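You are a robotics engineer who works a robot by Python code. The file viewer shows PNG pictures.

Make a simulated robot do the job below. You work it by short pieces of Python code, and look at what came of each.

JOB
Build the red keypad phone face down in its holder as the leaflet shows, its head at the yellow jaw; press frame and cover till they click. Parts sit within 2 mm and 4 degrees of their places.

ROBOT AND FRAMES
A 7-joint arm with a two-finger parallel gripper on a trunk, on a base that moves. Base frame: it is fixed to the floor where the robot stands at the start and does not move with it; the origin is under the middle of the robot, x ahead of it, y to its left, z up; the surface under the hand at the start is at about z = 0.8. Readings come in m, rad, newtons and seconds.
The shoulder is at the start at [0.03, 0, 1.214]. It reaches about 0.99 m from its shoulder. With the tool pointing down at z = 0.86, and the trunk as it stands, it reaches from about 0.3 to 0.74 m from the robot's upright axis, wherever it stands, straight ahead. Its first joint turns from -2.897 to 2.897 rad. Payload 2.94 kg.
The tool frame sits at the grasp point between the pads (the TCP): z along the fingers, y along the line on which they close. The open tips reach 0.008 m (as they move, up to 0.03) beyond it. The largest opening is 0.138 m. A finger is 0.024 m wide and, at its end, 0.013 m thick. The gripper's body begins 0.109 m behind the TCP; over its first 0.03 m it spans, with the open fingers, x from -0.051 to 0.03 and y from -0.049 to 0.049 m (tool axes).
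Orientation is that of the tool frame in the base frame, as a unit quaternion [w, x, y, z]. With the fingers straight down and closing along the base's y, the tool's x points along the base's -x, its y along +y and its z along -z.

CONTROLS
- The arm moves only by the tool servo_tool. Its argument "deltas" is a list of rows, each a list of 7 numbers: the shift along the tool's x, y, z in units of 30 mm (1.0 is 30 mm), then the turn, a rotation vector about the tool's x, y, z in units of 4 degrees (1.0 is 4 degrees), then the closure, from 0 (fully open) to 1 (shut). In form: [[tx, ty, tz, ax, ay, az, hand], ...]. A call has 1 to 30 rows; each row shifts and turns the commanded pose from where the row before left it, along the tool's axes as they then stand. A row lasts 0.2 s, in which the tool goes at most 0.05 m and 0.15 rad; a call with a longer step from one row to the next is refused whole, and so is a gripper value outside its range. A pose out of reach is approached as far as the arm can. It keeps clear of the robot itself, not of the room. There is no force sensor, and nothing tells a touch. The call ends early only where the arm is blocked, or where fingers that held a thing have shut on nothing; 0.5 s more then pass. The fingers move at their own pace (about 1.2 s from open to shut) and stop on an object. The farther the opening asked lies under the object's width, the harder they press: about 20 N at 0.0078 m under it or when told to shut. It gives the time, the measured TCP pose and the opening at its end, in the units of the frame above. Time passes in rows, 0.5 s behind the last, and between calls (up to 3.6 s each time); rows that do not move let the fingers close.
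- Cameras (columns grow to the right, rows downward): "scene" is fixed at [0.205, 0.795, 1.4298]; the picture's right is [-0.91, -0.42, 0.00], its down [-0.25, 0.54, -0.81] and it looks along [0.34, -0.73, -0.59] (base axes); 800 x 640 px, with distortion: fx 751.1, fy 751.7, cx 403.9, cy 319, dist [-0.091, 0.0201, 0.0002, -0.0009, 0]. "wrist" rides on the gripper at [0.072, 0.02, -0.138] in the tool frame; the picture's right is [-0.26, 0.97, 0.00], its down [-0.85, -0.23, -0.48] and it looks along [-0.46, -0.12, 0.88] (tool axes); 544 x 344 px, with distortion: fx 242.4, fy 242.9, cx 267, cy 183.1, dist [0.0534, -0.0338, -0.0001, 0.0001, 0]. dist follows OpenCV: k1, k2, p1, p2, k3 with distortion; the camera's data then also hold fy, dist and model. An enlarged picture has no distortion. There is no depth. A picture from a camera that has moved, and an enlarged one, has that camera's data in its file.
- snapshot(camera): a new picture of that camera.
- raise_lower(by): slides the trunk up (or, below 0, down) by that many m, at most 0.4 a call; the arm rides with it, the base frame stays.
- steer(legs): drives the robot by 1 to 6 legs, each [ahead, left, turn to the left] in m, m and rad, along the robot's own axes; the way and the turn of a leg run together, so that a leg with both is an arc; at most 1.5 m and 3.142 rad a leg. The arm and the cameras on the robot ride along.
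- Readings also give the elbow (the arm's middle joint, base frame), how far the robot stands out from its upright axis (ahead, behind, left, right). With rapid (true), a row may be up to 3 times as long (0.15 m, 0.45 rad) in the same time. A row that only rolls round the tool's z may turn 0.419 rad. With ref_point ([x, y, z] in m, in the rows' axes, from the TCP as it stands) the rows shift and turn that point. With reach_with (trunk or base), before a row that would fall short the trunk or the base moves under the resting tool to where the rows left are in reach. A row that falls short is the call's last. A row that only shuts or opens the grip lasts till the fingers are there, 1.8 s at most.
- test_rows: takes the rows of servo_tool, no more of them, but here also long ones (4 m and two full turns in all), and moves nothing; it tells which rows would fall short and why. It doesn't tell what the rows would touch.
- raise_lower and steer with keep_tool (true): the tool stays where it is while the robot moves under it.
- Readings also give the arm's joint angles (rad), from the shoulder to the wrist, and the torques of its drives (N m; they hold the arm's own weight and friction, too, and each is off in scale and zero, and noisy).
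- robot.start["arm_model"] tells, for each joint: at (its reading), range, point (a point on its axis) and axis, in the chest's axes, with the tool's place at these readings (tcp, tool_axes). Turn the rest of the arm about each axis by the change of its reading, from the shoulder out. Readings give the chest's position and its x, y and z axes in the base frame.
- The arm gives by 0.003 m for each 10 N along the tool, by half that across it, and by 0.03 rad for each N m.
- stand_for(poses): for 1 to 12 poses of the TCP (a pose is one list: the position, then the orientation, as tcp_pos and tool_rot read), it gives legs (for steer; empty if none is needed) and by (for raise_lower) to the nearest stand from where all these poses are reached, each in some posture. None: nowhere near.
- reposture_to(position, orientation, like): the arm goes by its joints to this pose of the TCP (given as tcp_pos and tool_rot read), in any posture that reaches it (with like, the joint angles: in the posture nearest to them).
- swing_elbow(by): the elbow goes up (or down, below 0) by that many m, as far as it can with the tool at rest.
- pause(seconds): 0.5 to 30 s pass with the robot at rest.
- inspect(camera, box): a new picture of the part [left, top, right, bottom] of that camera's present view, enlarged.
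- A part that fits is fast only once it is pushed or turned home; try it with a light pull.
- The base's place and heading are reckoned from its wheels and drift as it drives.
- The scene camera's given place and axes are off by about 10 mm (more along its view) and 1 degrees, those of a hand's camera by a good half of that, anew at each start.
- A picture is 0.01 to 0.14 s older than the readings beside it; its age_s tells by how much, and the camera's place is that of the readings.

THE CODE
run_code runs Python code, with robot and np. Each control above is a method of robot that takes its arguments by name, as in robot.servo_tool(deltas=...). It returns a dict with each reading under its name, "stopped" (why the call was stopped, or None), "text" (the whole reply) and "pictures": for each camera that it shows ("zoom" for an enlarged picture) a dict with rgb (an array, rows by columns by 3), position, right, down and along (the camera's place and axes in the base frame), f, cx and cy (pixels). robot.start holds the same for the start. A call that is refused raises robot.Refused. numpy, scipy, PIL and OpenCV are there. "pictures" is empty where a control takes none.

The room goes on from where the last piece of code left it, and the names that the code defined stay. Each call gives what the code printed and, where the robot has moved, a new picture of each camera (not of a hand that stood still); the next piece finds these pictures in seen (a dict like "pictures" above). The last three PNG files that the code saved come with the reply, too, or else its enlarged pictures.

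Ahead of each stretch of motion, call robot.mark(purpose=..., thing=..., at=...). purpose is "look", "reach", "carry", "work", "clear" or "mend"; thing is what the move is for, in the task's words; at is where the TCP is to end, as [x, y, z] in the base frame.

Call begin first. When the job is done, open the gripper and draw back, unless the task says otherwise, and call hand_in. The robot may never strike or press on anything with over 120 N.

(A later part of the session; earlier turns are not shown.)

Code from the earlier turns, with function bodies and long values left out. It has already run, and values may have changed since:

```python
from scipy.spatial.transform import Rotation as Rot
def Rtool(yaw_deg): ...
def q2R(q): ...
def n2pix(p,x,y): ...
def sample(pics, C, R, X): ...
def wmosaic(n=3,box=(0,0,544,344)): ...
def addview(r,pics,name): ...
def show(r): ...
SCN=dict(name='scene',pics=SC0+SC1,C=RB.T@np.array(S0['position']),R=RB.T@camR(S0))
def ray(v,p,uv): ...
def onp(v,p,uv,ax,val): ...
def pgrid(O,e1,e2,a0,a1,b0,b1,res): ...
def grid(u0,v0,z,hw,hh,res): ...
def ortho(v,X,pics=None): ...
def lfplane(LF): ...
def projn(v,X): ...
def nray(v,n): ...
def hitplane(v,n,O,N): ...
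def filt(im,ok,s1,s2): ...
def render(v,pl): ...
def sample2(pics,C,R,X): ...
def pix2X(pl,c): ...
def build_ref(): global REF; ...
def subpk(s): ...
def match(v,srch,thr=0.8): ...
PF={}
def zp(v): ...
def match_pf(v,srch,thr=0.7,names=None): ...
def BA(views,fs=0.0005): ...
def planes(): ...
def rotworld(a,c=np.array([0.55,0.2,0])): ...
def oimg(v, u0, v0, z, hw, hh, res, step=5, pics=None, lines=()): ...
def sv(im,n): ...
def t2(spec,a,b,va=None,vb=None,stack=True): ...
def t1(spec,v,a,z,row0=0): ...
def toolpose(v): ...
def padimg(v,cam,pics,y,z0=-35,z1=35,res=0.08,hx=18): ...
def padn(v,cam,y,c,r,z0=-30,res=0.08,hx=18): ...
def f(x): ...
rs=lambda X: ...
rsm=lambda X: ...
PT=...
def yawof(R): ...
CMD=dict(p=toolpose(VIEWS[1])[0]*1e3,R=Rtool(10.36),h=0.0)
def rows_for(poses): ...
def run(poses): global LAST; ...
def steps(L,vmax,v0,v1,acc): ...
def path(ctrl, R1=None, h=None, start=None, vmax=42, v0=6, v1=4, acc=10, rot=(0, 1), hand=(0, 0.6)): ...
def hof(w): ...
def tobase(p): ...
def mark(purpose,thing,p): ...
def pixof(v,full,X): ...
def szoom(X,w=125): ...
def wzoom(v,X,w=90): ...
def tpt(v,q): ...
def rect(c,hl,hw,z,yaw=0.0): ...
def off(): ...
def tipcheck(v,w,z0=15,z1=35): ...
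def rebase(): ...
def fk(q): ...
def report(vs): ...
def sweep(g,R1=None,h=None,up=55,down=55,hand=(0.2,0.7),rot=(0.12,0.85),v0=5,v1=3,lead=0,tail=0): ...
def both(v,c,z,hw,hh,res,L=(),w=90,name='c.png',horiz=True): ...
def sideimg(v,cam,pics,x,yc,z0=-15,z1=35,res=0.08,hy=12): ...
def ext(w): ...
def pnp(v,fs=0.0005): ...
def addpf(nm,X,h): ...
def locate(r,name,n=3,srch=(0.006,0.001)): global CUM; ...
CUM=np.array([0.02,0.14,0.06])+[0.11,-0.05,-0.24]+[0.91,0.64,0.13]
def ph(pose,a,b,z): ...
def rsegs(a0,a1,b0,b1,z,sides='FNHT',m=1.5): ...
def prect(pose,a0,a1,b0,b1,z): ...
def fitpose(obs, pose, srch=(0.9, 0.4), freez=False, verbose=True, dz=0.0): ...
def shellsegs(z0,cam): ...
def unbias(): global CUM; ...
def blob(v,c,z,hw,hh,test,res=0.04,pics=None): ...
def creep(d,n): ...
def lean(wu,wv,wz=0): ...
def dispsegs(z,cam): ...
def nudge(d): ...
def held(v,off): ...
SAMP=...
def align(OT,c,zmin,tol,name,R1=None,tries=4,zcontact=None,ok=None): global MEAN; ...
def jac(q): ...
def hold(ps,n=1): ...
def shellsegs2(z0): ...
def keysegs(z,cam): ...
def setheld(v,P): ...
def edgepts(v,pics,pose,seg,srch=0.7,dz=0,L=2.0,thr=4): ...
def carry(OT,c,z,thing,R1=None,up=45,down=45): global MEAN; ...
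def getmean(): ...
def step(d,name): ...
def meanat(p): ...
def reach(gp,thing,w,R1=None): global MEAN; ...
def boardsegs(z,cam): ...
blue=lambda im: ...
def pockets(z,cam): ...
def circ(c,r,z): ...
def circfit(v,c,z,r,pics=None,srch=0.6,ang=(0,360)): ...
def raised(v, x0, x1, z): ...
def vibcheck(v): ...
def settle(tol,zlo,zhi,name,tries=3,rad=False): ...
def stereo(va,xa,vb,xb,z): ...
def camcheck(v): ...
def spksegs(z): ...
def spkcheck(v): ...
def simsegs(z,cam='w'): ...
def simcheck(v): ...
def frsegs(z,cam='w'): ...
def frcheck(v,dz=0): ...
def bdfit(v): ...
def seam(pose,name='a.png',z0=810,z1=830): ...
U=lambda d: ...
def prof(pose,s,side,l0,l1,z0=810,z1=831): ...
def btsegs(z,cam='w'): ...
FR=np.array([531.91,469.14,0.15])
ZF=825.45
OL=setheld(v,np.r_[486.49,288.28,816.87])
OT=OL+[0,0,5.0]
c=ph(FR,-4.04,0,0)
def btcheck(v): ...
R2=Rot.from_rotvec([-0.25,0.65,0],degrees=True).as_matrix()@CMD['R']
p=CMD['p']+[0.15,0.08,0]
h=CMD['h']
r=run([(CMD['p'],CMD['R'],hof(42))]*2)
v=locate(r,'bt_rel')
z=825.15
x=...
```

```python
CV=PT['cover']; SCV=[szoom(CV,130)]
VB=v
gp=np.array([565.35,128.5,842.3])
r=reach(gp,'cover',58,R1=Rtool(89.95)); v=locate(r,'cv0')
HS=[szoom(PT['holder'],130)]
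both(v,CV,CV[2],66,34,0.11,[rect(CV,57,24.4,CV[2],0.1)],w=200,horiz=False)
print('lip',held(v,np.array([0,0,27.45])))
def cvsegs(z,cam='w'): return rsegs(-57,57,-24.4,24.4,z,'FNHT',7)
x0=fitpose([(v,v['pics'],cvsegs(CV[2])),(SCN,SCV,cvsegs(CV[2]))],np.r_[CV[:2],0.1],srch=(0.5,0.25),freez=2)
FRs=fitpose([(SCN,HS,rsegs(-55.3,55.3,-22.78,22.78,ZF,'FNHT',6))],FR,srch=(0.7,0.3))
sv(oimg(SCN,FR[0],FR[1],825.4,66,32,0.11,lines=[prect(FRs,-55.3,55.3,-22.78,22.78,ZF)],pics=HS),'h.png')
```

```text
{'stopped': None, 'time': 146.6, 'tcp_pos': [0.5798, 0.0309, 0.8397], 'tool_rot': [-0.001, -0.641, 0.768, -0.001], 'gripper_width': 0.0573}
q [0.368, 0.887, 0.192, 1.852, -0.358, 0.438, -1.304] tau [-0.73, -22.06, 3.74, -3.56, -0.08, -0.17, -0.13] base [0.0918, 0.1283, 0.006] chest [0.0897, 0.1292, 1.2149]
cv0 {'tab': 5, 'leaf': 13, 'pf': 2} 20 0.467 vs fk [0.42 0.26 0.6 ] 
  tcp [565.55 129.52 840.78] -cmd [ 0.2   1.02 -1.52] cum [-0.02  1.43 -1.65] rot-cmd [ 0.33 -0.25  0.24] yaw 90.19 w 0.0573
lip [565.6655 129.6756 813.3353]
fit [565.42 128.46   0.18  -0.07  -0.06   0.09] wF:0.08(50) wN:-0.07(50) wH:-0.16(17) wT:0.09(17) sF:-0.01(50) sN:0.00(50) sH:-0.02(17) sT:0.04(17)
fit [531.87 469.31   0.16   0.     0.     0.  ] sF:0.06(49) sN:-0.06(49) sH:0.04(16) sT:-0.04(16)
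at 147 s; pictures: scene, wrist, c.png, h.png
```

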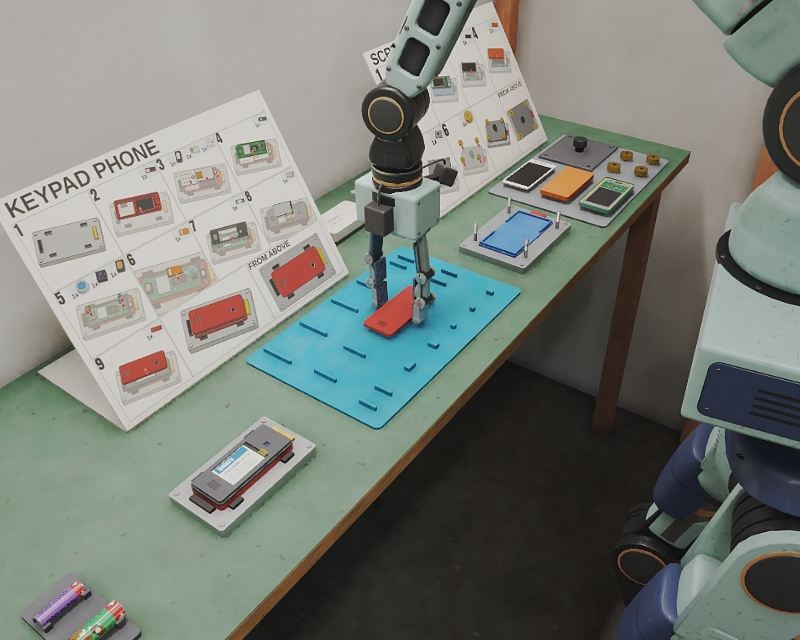

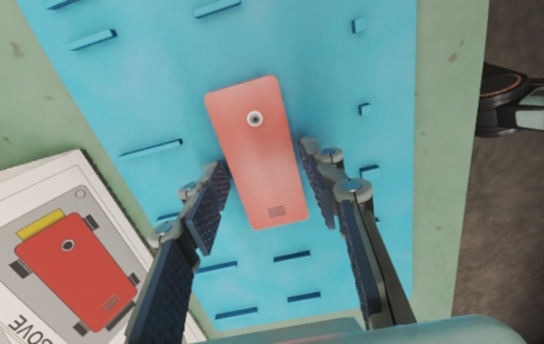

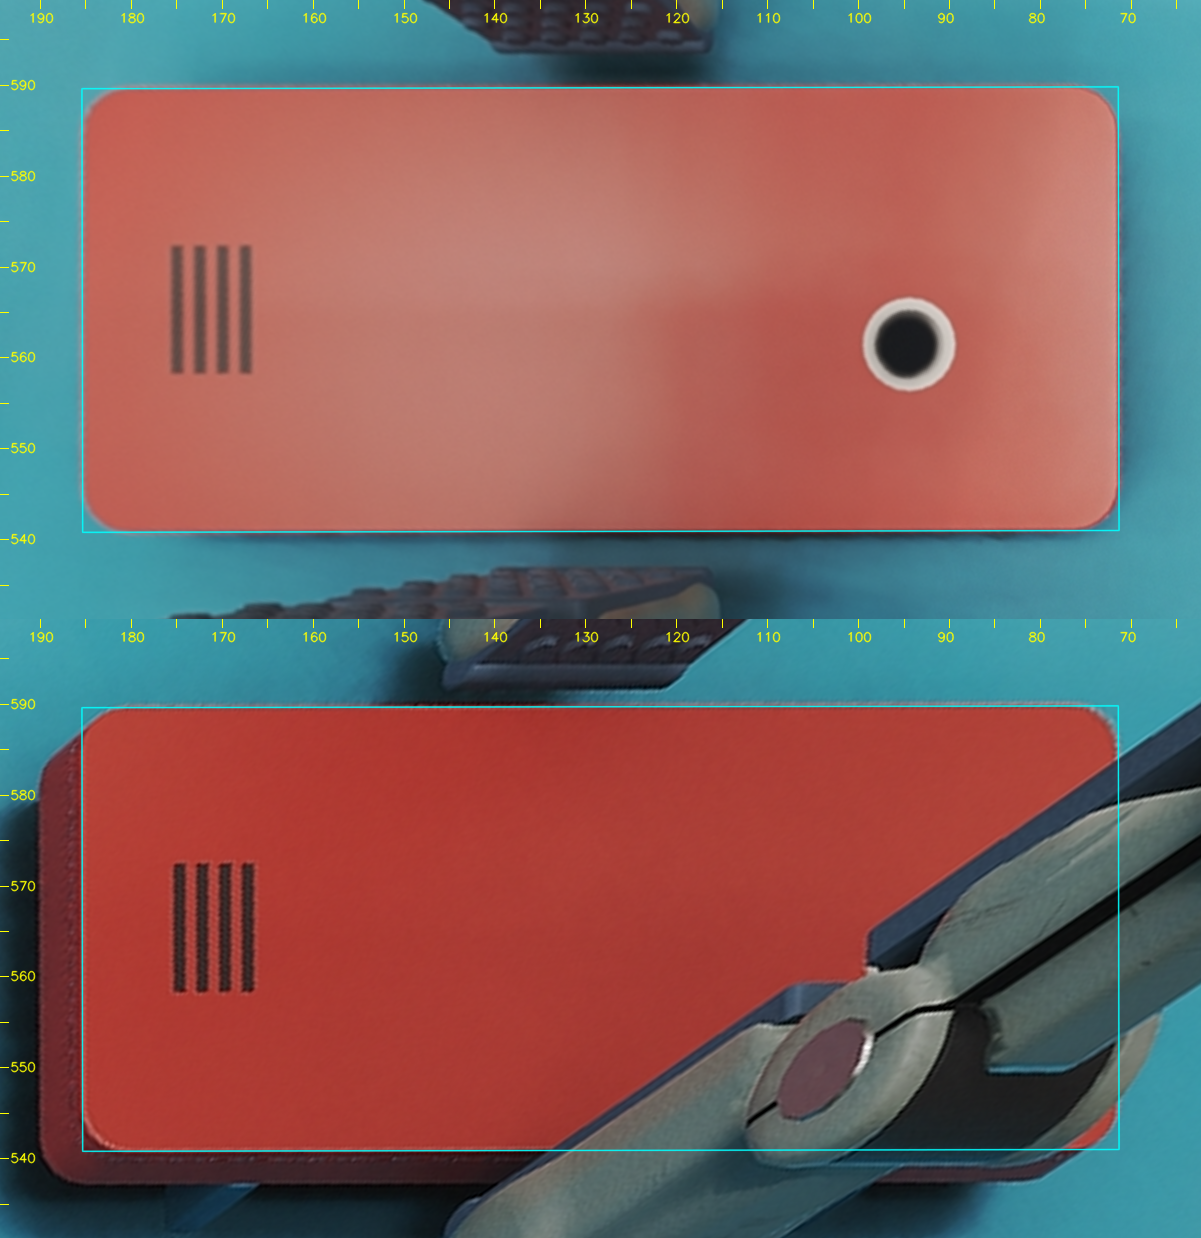

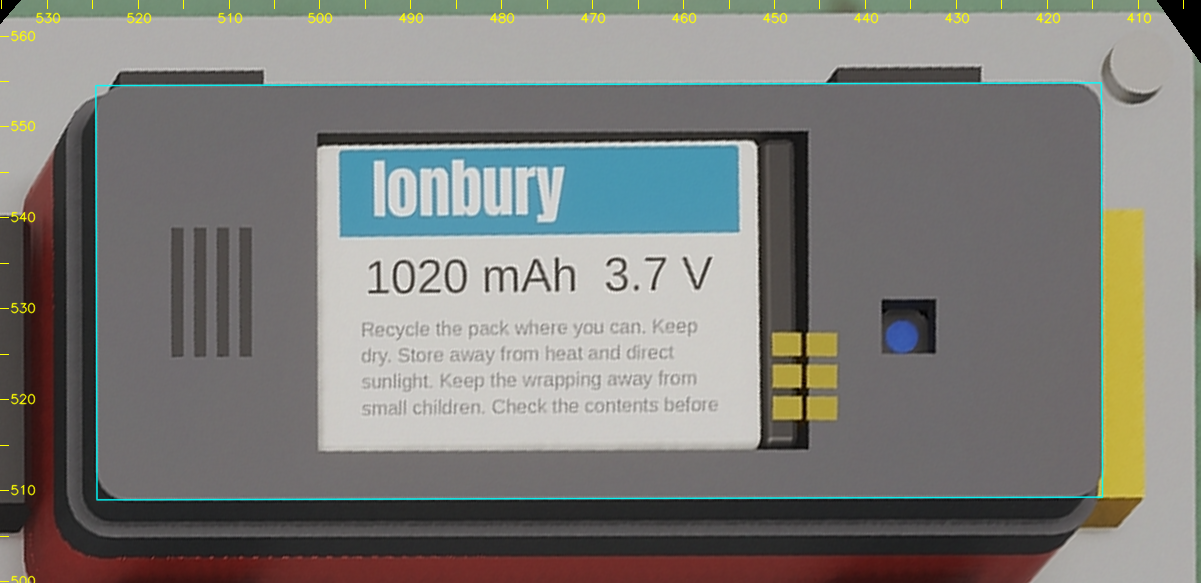

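```python
def cvsegs(z,cam='w'): return rsegs(-57,57,-24.4,24.4,z,'FNHT',7)+rsegs(-47.1,-38.3,-7,7,z,'HT',1)
x0=fitpose([(v,v['pics'],cvsegs(CV[2])),(SCN,SCV,cvsegs(CV[2]))],np.r_[CV[:2],0.1],srch=(0.5,0.25),freez=2)
print(circfit(v,ph(x0,34,-4,CV[2]),CV[2],5.1,ang=(-180,180)), ph(x0,34,-4,CV[2]))
for k in ('clens','cgrille'): PF.pop(k,None)
p=CMD['p']+[-0.1,-0.2,1.1]; R2=CMD['R']
r=run([(p,R2,hof(55)),(p,R2,hof(53)),(p,R2,hof(40.5)),(p,R2,hof(40.5))]); v=locate(r,'cv1')
both(v,CV,CV[2],66,34,0.11,[rect(CV,57,24.4,CV[2],0.1)],w=200,horiz=False)
lip=held(v,np.array([0,0,27.45])); print('lip',lip)
x1=fitpose([(v,v['pics'],cvsegs(CV[2])),(SCN,v['s'],cvsegs(CV[2]))],np.r_[lip[0],CV[1],0.1],srch=(0.6,0.25),freez=2)
```

```text
fit [565.41 128.47   0.19  -0.06  -0.09   0.09] wF:0.08(50) wN:-0.05(50) wH:-0.16(17) wT:0.11(17) wH:-0.04(6) wT:-0.00(6) sF:-0.01(50) sN:-0.00(50) sH:-0.02(17) sT:0.01(17) sH:0.22(6) sT:0.20(6)
[561.4931  94.4296   5.0869] [561.5209  94.4541 815.7441]
{'stopped': None, 'time': 147.8, 'tcp_pos': [0.5798, 0.0297, 0.8415], 'tool_rot': [-0.001, -0.64, 0.768, -0.001], 'gripper_width': 0.0486}
q [0.372, 0.883, 0.194, 1.854, -0.36, 0.44, -1.306] tau [-0.55, -21.98, 3.76, -4.03, -0.05, -0.06, -0.2] base [0.0918, 0.1283, 0.006] chest [0.0897, 0.1292, 1.2149]
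cv1 {'tab': 6, 'leaf': 13, 'pf': 0} 19 0.548 vs fk [-0.25 -0.36 -0.48] 
  tcp [565.22 127.93 841.94] -cmd [-0.22 -1.39  0.05] cum [-0.24  0.04 -1.59] rot-cmd [ 0.32 -0.3   0.22] yaw 90.17 w 0.0486
lip [565.3671 128.08   814.4903]
fit [565.27 128.33   0.14   0.02  -0.     0.19] wF:0.06(50) wN:-0.02(50) wH:-0.17(17) wT:0.09(17) wH:-0.05(6) wT:-0.03(6) sF:-0.02(50) sN:-0.01(32) sH:-0.03(4) sT:0.00(17) sH:0.26(6) sT:0.24(6)
at 148 s; pictures: scene, wrist, c.png
```

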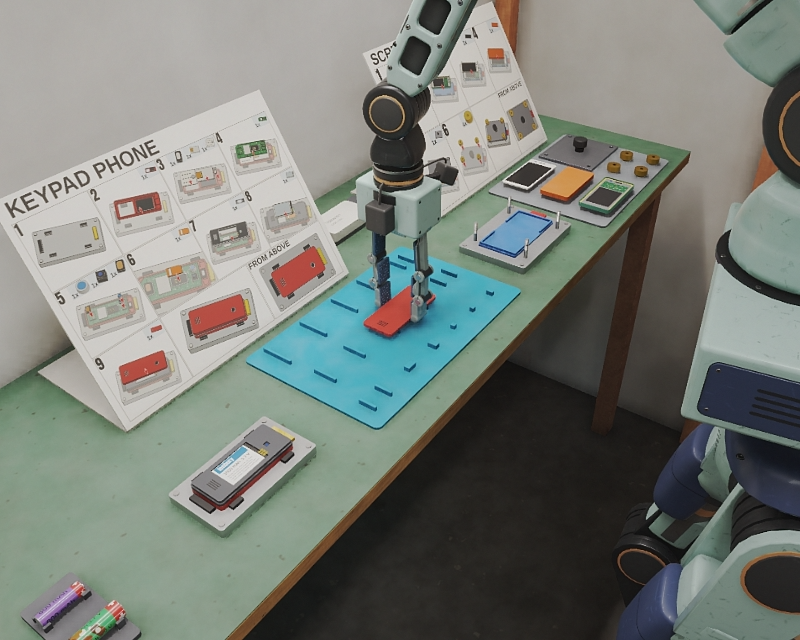

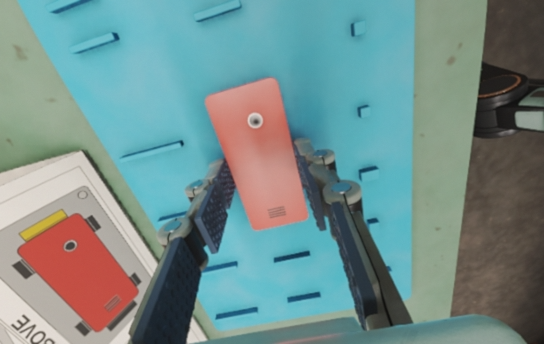

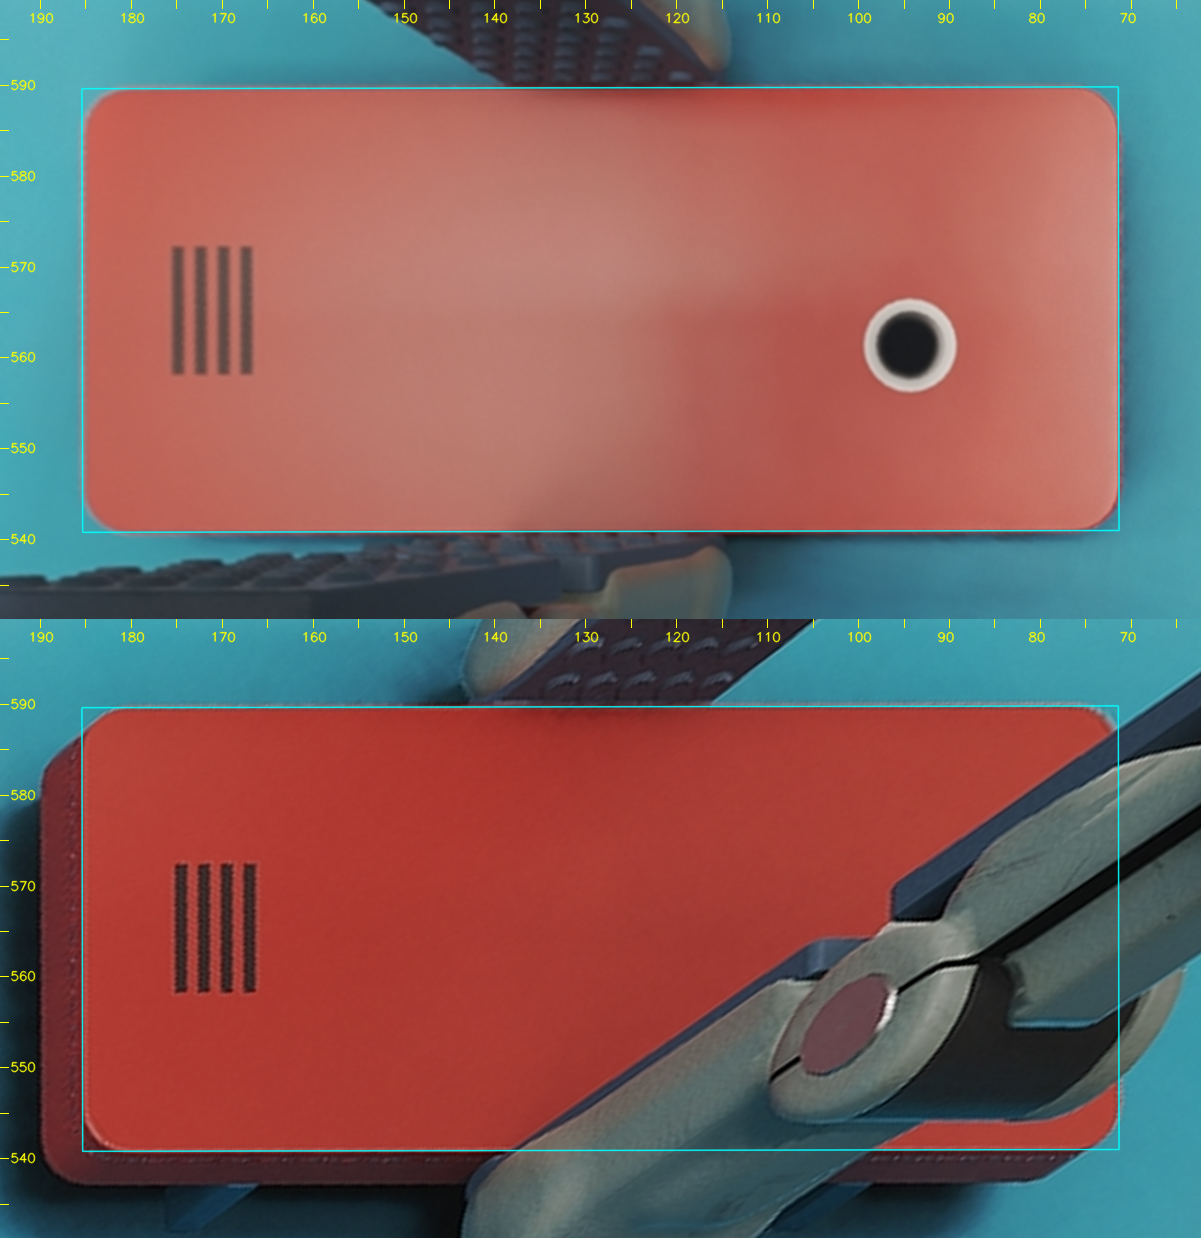

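```python
FR=np.array([531.9,469.3,0.16])
OL=setheld(v,np.r_[565.27,128.33,815.76]); OT=OL+[0,0,4.2]; print(OL)
c=np.r_[FR[:2],0]
r=carry(OT,c,857.5,'cover',R1=Rtool(90.1)); v=locate(r,'cv2'); SAMP.append(CUM.copy())
def cvcheck(v,z=None,P=None):
    P=held(v,OL) if P is None else P; z=P[2] if z is None else z
    both(v,c,z,66,34,0.11,[prect(FR,-57,57,-24.4,24.4,z)],w=200,horiz=False)
    x=fitpose([(v,v['pics'],cvsegs(z)),(SCN,v['s'],cvsegs(z)[:4])],np.r_[P[:2],0.15],srch=(0.5,0.25),freez=2)
    print('held',(held(v,OT)[:2]-c[:2]).round(2),'slip',(x[:2]-P[:2]).round(2),'top',(z+x[3]).round(2)); return x
x=cvcheck(v)
```

```text
[-0.2572  0.0897 26.1815]
{'stopped': None, 'time': 151.3, 'tcp_pos': [0.611, 0.3717, 0.8574], 'tool_rot': [-0.001, -0.64, 0.768, -0.001], 'gripper_width': 0.0486}
q [-0.326, 0.97, 0.187, 1.557, -0.26, 0.641, -0.742] tau [-0.44, -24.77, 3.85, -4.66, -0.04, -0.03, -0.21] base [0.0918, 0.1283, 0.006] chest [0.0901, 0.1279, 1.2138]
cv2 {'tab': 16, 'leaf': 2, 'pf': 0} 18 0.203 vs fk [ 0.21  0.23 -0.49] 
  tcp [532.72 469.87 856.68] -cmd [ 0.87  1.03 -0.82] cum [ 0.66  1.15 -1.17] rot-cmd [ 0.26 -0.28  0.06] yaw 90.16 w 0.0486
fit [532.74 470.25   0.13  -0.     0.05   0.15] wF:0.03(50) wN:-0.05(50) wH:-0.18(17) wT:0.13(17) wH:-0.05(6) wT:-0.02(6) sF:-0.01(40) sN:0.01(36) sH:-0.05(14) sT:0.07(17)
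held [0.88 0.96] slip [-0.02  0.01] top 830.5
at 151 s; pictures: scene, wrist, c.png
```

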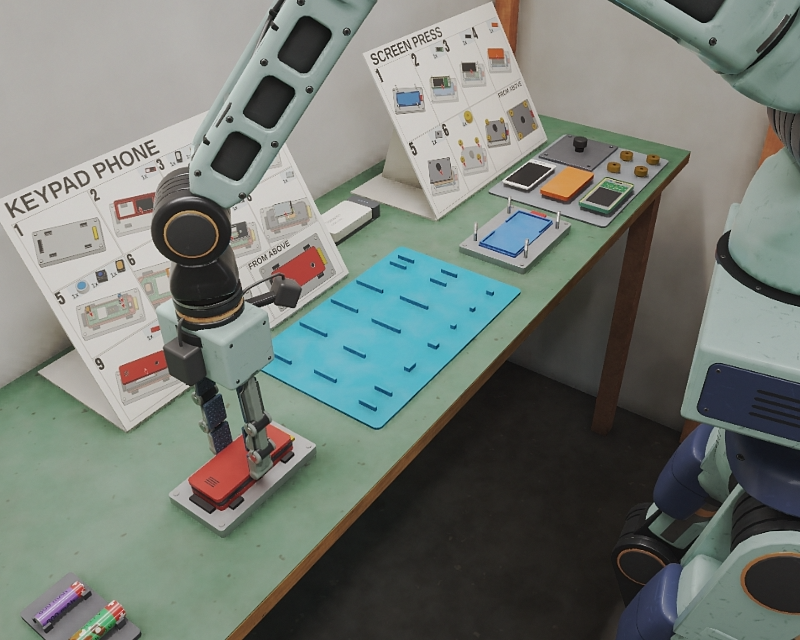

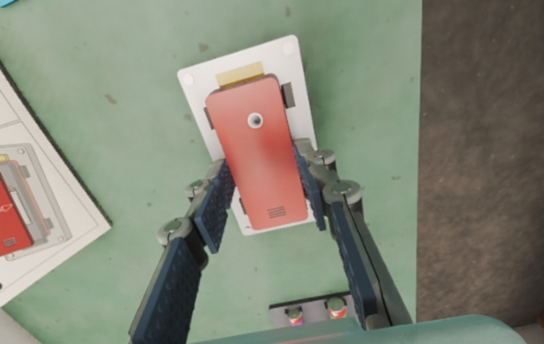

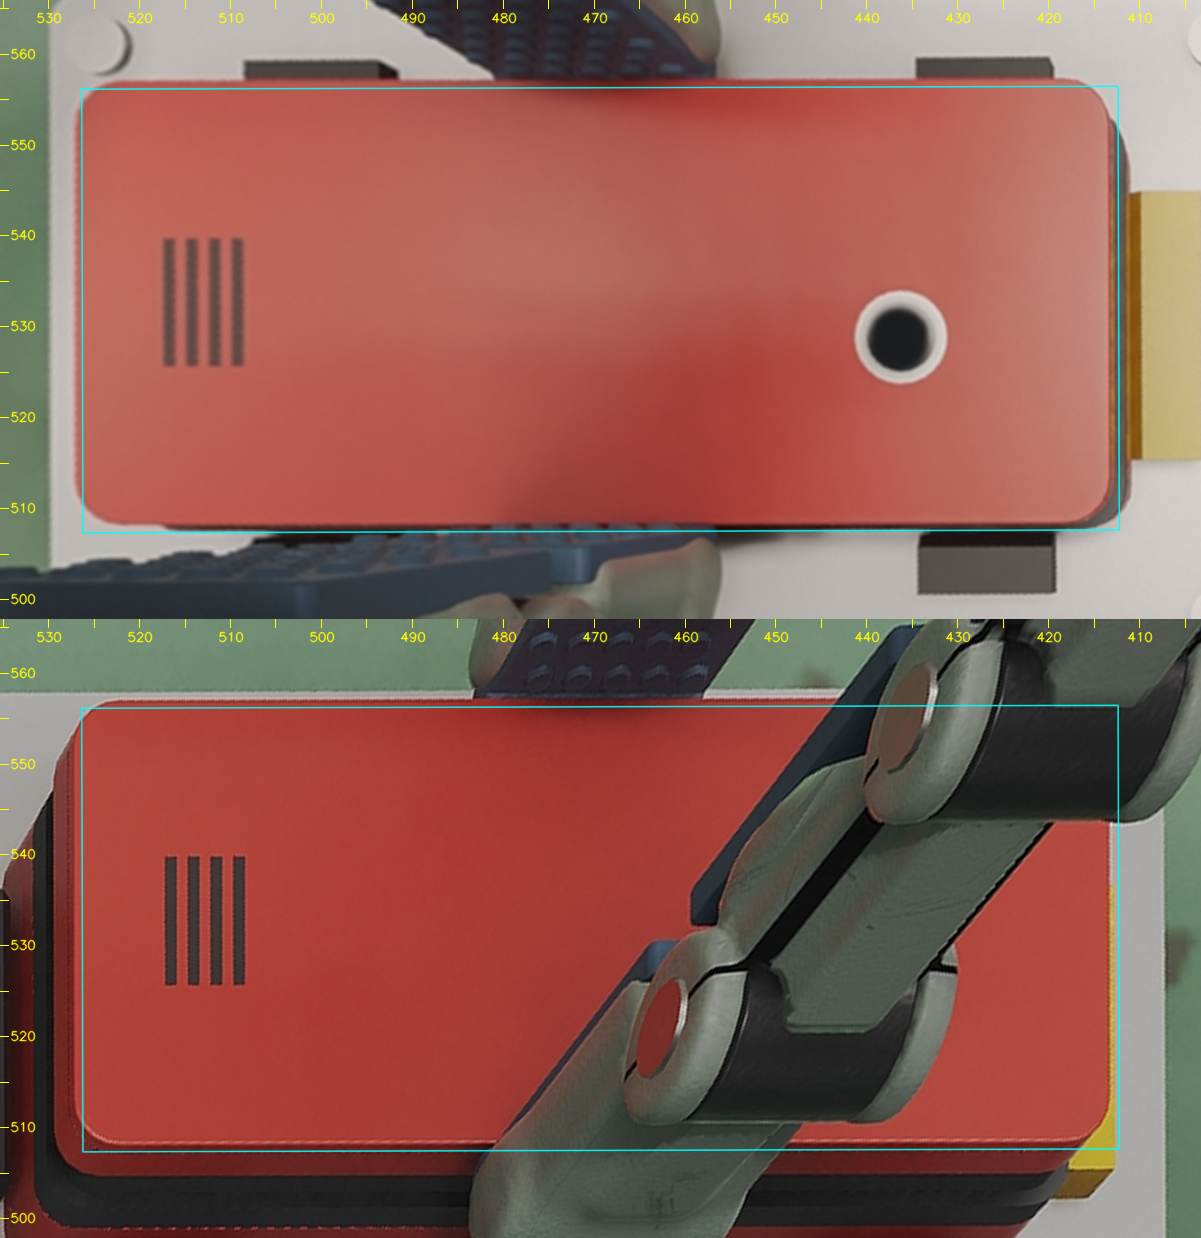

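```python
v=step([-0.7,-0.75,0],'cv3'); x=cvcheck(v)
```

```text
{'stopped': None, 'time': 152.2, 'tcp_pos': [0.6081, 0.3708, 0.8553], 'tool_rot': [-0.001, -0.64, 0.768, -0.001], 'gripper_width': 0.0486}
q [-0.326, 0.967, 0.187, 1.564, -0.262, 0.635, -0.742] tau [-0.51, -23.76, 3.75, -5.03, -0.07, 0.08, -0.2] base [0.0918, 0.1283, 0.006] chest [0.0901, 0.1279, 1.2138]
cv3 {'tab': 15, 'leaf': 2, 'pf': 0} 17 0.259 vs fk [-0.45 -0.62 -0.07] 
  tcp [531.36 468.79 856.64] -cmd [-0.66 -0.33 -0.04] cum [-0.    0.82 -1.22] rot-cmd [ 0.27 -0.28  0.07] yaw 90.17 w 0.0486
held [-0.48 -0.11] z 856.64
fit [531.36 469.16   0.13  -0.01   0.03   0.2 ] wF:0.04(50) wN:-0.07(50) wH:-0.20(17) wT:0.11(17) wH:-0.06(6) wT:-0.04(6) sF:-0.02(39) sN:0.00(36) sH:-0.04(14) sT:0.07(17)
held [-0.48 -0.11] slip [-0.04 -0.01] top 830.45
at 152 s; pictures: scene, wrist, c.png
```

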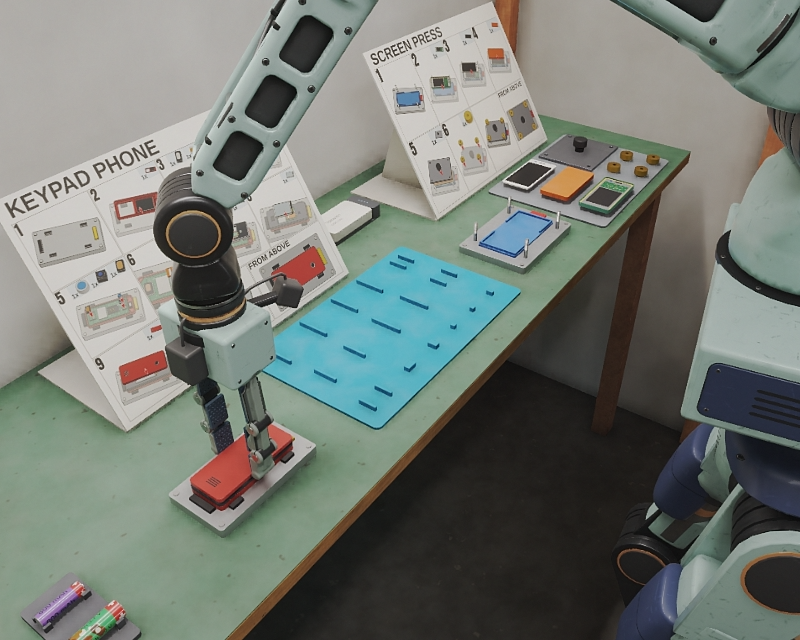

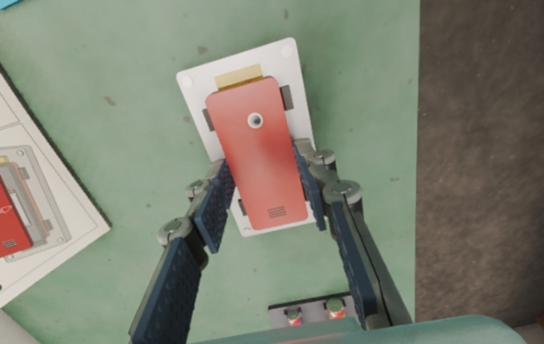

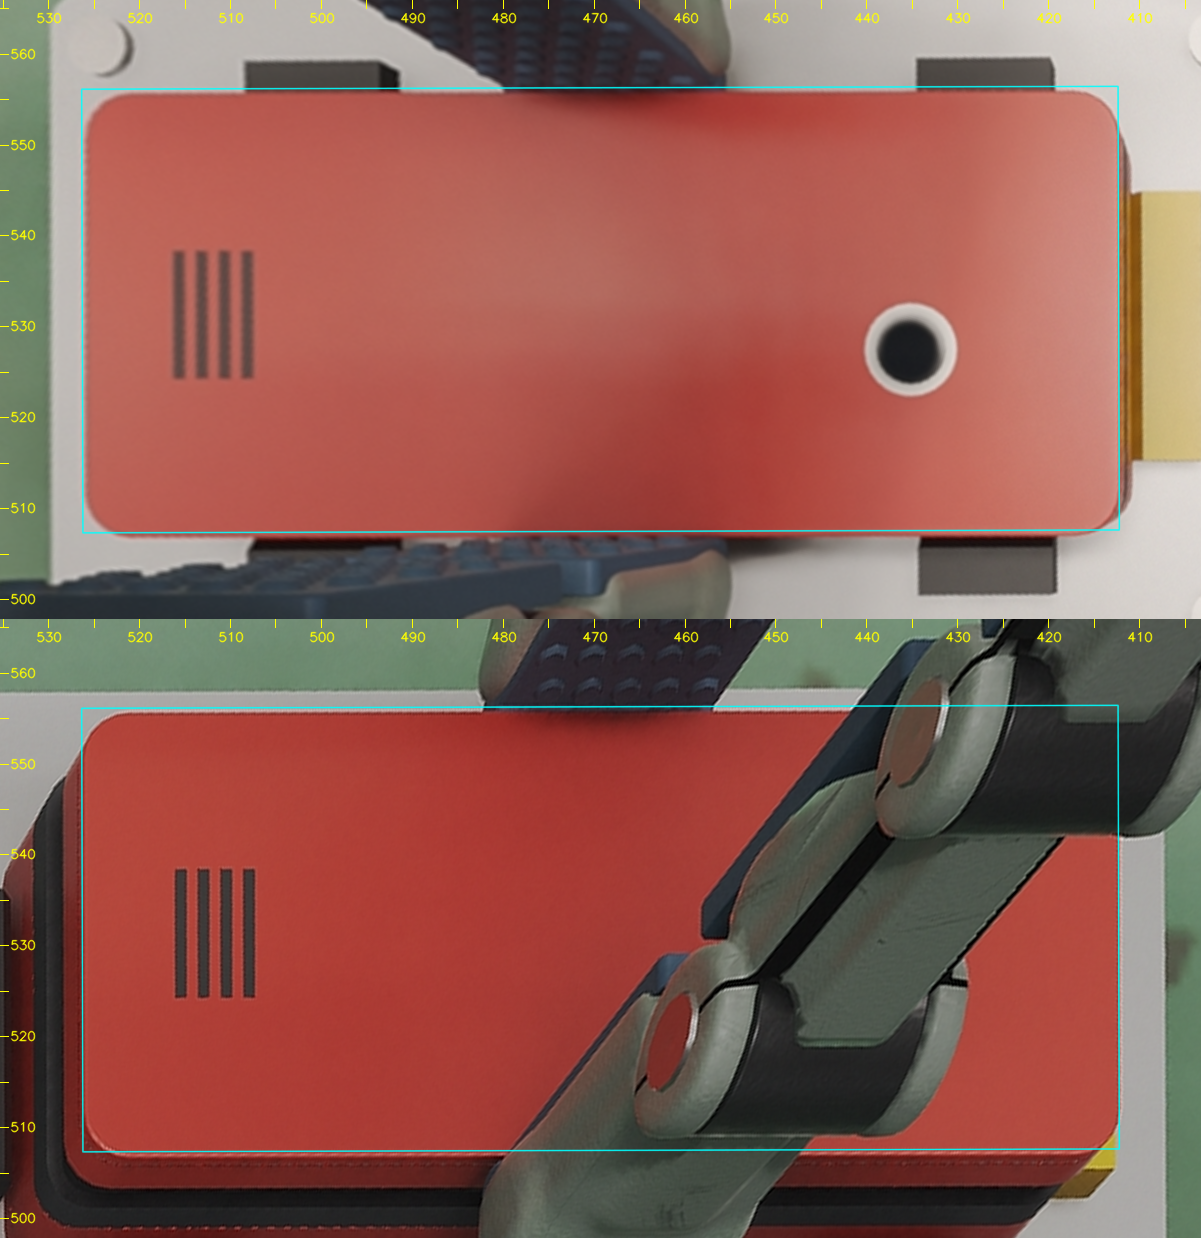

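```python
p=CMD['p']+[0.3,0.0,0]; h=CMD['h']; R2=CMD['R']
r=run([(p+[0,0,-0.2],R2,h),(p+[0,0,-1.0],R2,h),(p+[0,0,-1.8],R2,h)]+[(p+[0,0,-2.6],R2,h)]*2); v=locate(r,'cv4'); x=cvcheck(v); s=seam(FR)
for a in [('N',-30,-15),('N',36,48),('T',-18,-5)]: prof(FR,s,*a)
```

```text
{'stopped': None, 'time': 153.3, 'tcp_pos': [0.6089, 0.3704, 0.8535], 'tool_rot': [-0.001, -0.64, 0.768, -0.001], 'gripper_width': 0.0486}
q [-0.326, 0.97, 0.185, 1.564, -0.262, 0.634, -0.74] tau [-0.62, -24.22, 4.1, -4.57, -0.08, -0.04, -0.2] base [0.0918, 0.1283, 0.006] chest [0.0901, 0.1279, 1.2138]
cv4 {'tab': 16, 'leaf': 2, 'pf': 0} 17 0.186 vs fk [-0.04  1.34 -0.01] 
  tcp [531.23 468.79 854.89] -cmd [-0.43  0.01  0.86] cum [-0.43  0.83 -0.36] rot-cmd [ 0.28 -0.27  0.07] yaw 90.17 w 0.0486
fit [531.2  469.22   0.15   0.01  -0.01   0.17] wF:0.06(50) wN:-0.04(50) wH:-0.15(17) wT:-0.02(17) wH:0.02(6) wT:0.04(6) sF:-0.03(39) sN:-0.00(36) sH:-0.01(14) sT:0.06(17)
held [-0.61 -0.1 ] slip [-0.06  0.04] top 828.72
N -30 -15 [(811.58, 5.0), (818.65, 5.0), (821.7, 2.4), (822.7, 1.2), (823.0, 8.4), (826.15, 2.3), (826.4, 3.0), (826.65, 1.3), (827.45, 4.3), (827.77, 7.2), (828.08, 6.0)]
N 36 48 [(813.42, 3.0), (814.02, 2.1), (814.35, 1.9), (818.5, 3.6), (821.55, 1.7), (822.6, 1.1), (822.9, 7.9), (826.05, 2.0), (826.33, 2.7), (826.58, 1.2), (827.38, 4.3), (827.7, 7.6), (828.0, 5.1)]
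T -18 -5 [(812.25, 2.9), (819.35, 3.7), (822.38, 1.1), (823.5, 1.0), (823.92, 1.3), (824.35, 7.5), (827.52, 4.2), (827.88, 4.2), (828.95, 2.4)]
at 153 s; pictures: scene, wrist, c.png, a.png
```

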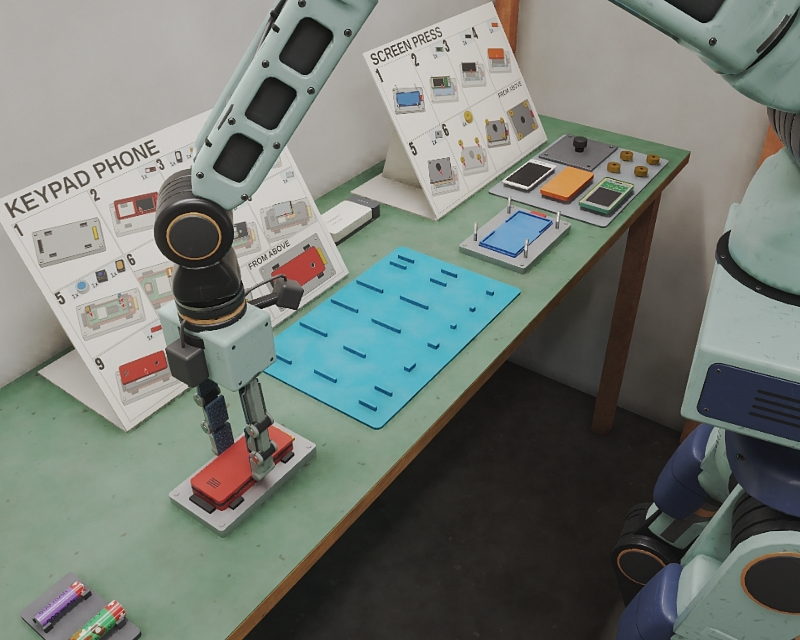

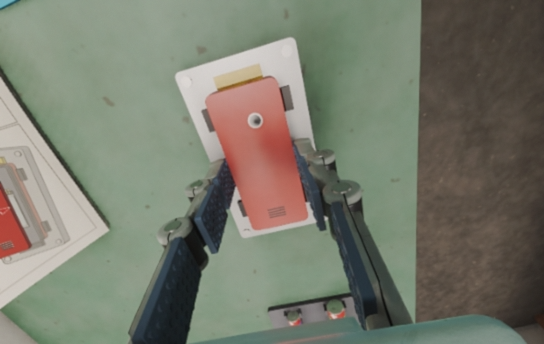

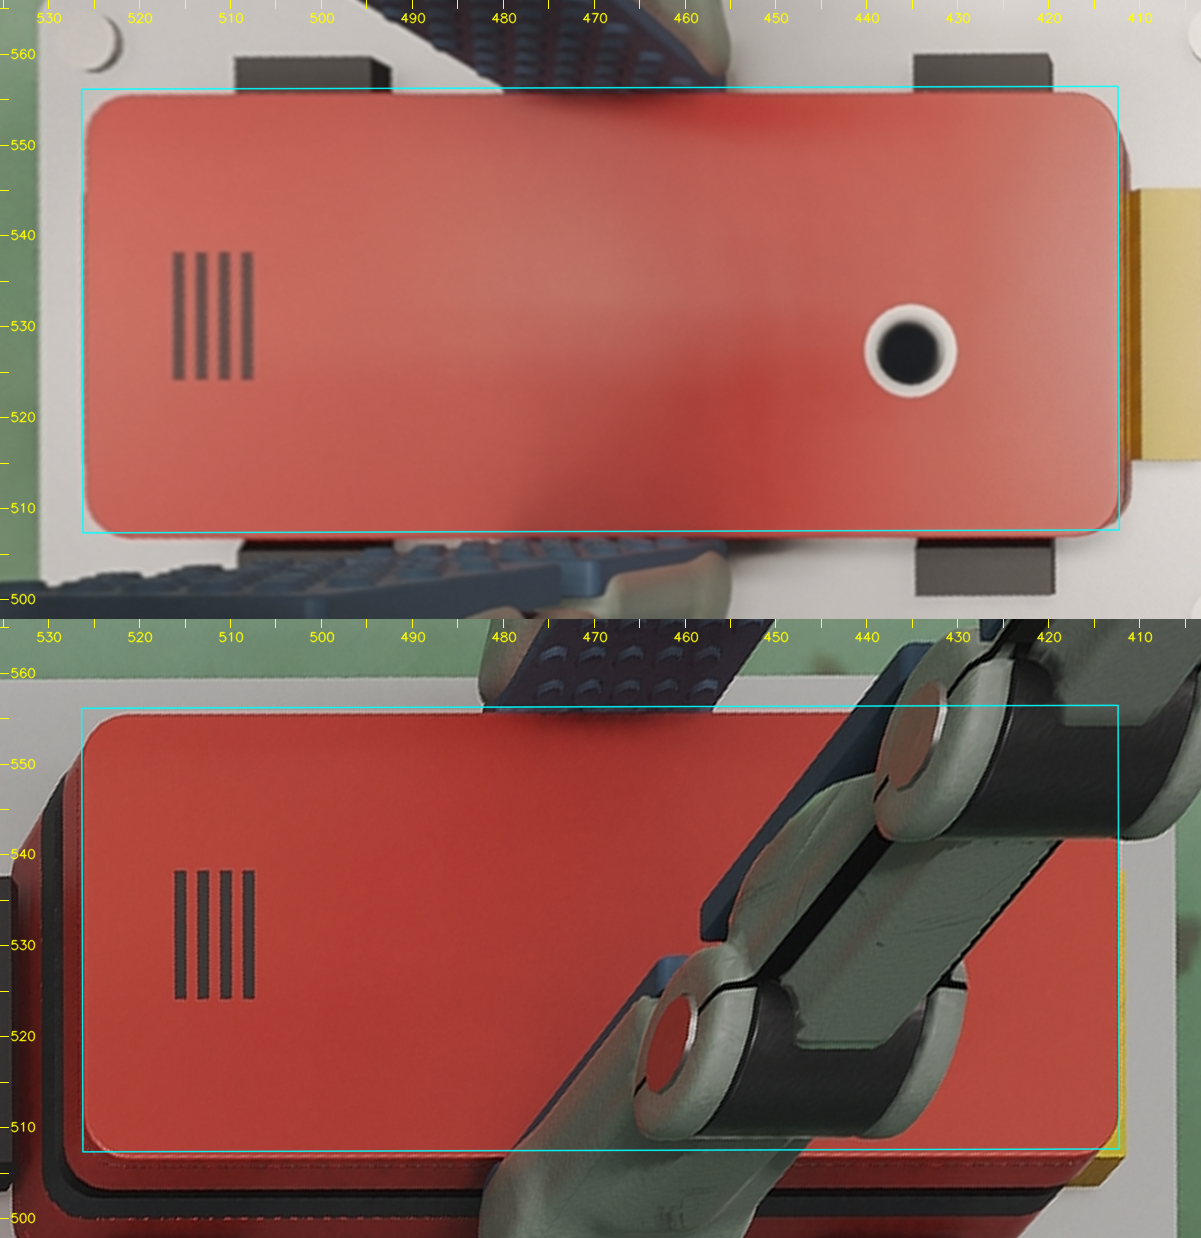

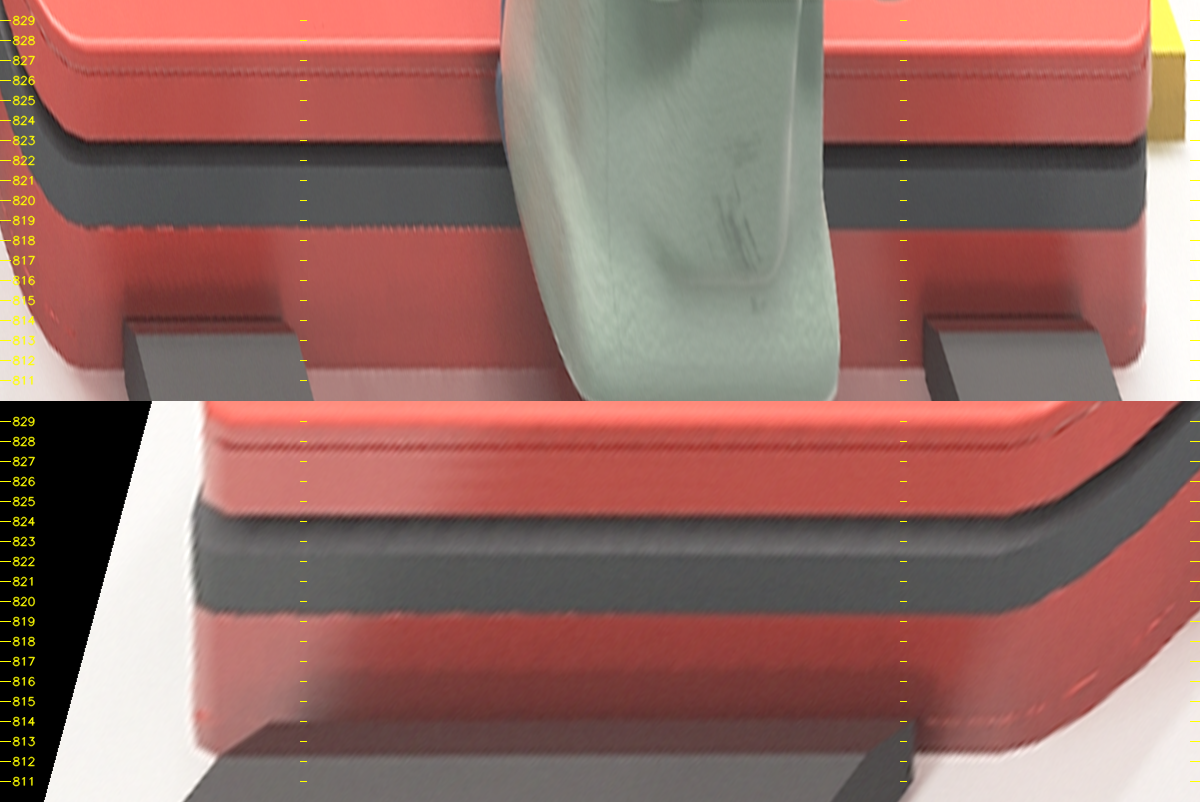

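```python
p=CMD['p']+[0.3,0.0,0]; h=CMD['h']; R2=CMD['R']
mark('work','cover',np.r_[p[:2],852.7])
r=run(hold([(p+[0,0,-d],R2,h) for d in (1,2,3.5,5,7,8.8)],2)); v=locate(r,'cv5'); P=held(v,OL); x=cvcheck(v,z=max(P[2],826.6)); s=seam(x[:3])
for a in [('N',-30,-15),('N',36,48),('T',-18,-5)]: prof(x[:3],s,*a)
```

```text
{'stopped': None, 'time': 155.0, 'tcp_pos': [0.6073, 0.3723, 0.8518], 'tool_rot': [0.0, -0.64, 0.768, 0.0], 'gripper_width': 0.0486}
q [-0.325, 0.979, 0.187, 1.555, -0.262, 0.632, -0.742] tau [0.13, -16.44, 2.31, -3.49, -0.32, -1.25, -0.22] base [0.0918, 0.1283, 0.007] chest [0.0895, 0.1276, 1.214]
cv5 {'tab': 17, 'leaf': 2, 'pf': 0} 18 0.188 vs fk [-1.   -1.88  0.6 ] 
  tcp [531.54 468.83 852.79] -cmd [0.01 0.03 6.69] cum [-0.42  0.86  6.33] rot-cmd [ 0.37 -0.28  0.09] yaw 90.18 w 0.0486
fit [531.52 469.29   0.13   0.     0.04   0.22] wF:0.05(50) wN:-0.08(49) wH:-0.15(17) wT:0.06(17) wH:-0.03(6) wT:-0.01(6) sF:-0.01(40) sN:0.01(36) sH:-0.04(14) sT:0.07(17)
held [-0.3  -0.02] slip [-0.06  0.04] top 826.61
N -30 -15 [(811.88, 4.8), (818.85, 4.7), (821.83, 4.9), (824.95, 2.2), (825.2, 2.9), (825.42, 1.3), (826.25, 4.5), (826.58, 7.1), (826.88, 5.9)]
N 36 48 [(813.98, 5.0), (814.6, 2.4), (814.95, 2.2), (818.7, 3.6), (821.77, 4.5), (824.88, 1.7), (825.12, 2.5), (825.4, 1.3), (826.2, 4.5), (826.52, 7.6), (826.83, 5.1)]
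T -18 -5 [(812.25, 2.9), (819.15, 3.5), (822.12, 4.4), (825.27, 3.5), (825.62, 3.5), (826.65, 2.8)]
at 155 s; pictures: scene, wrist, c.png, a.png
```

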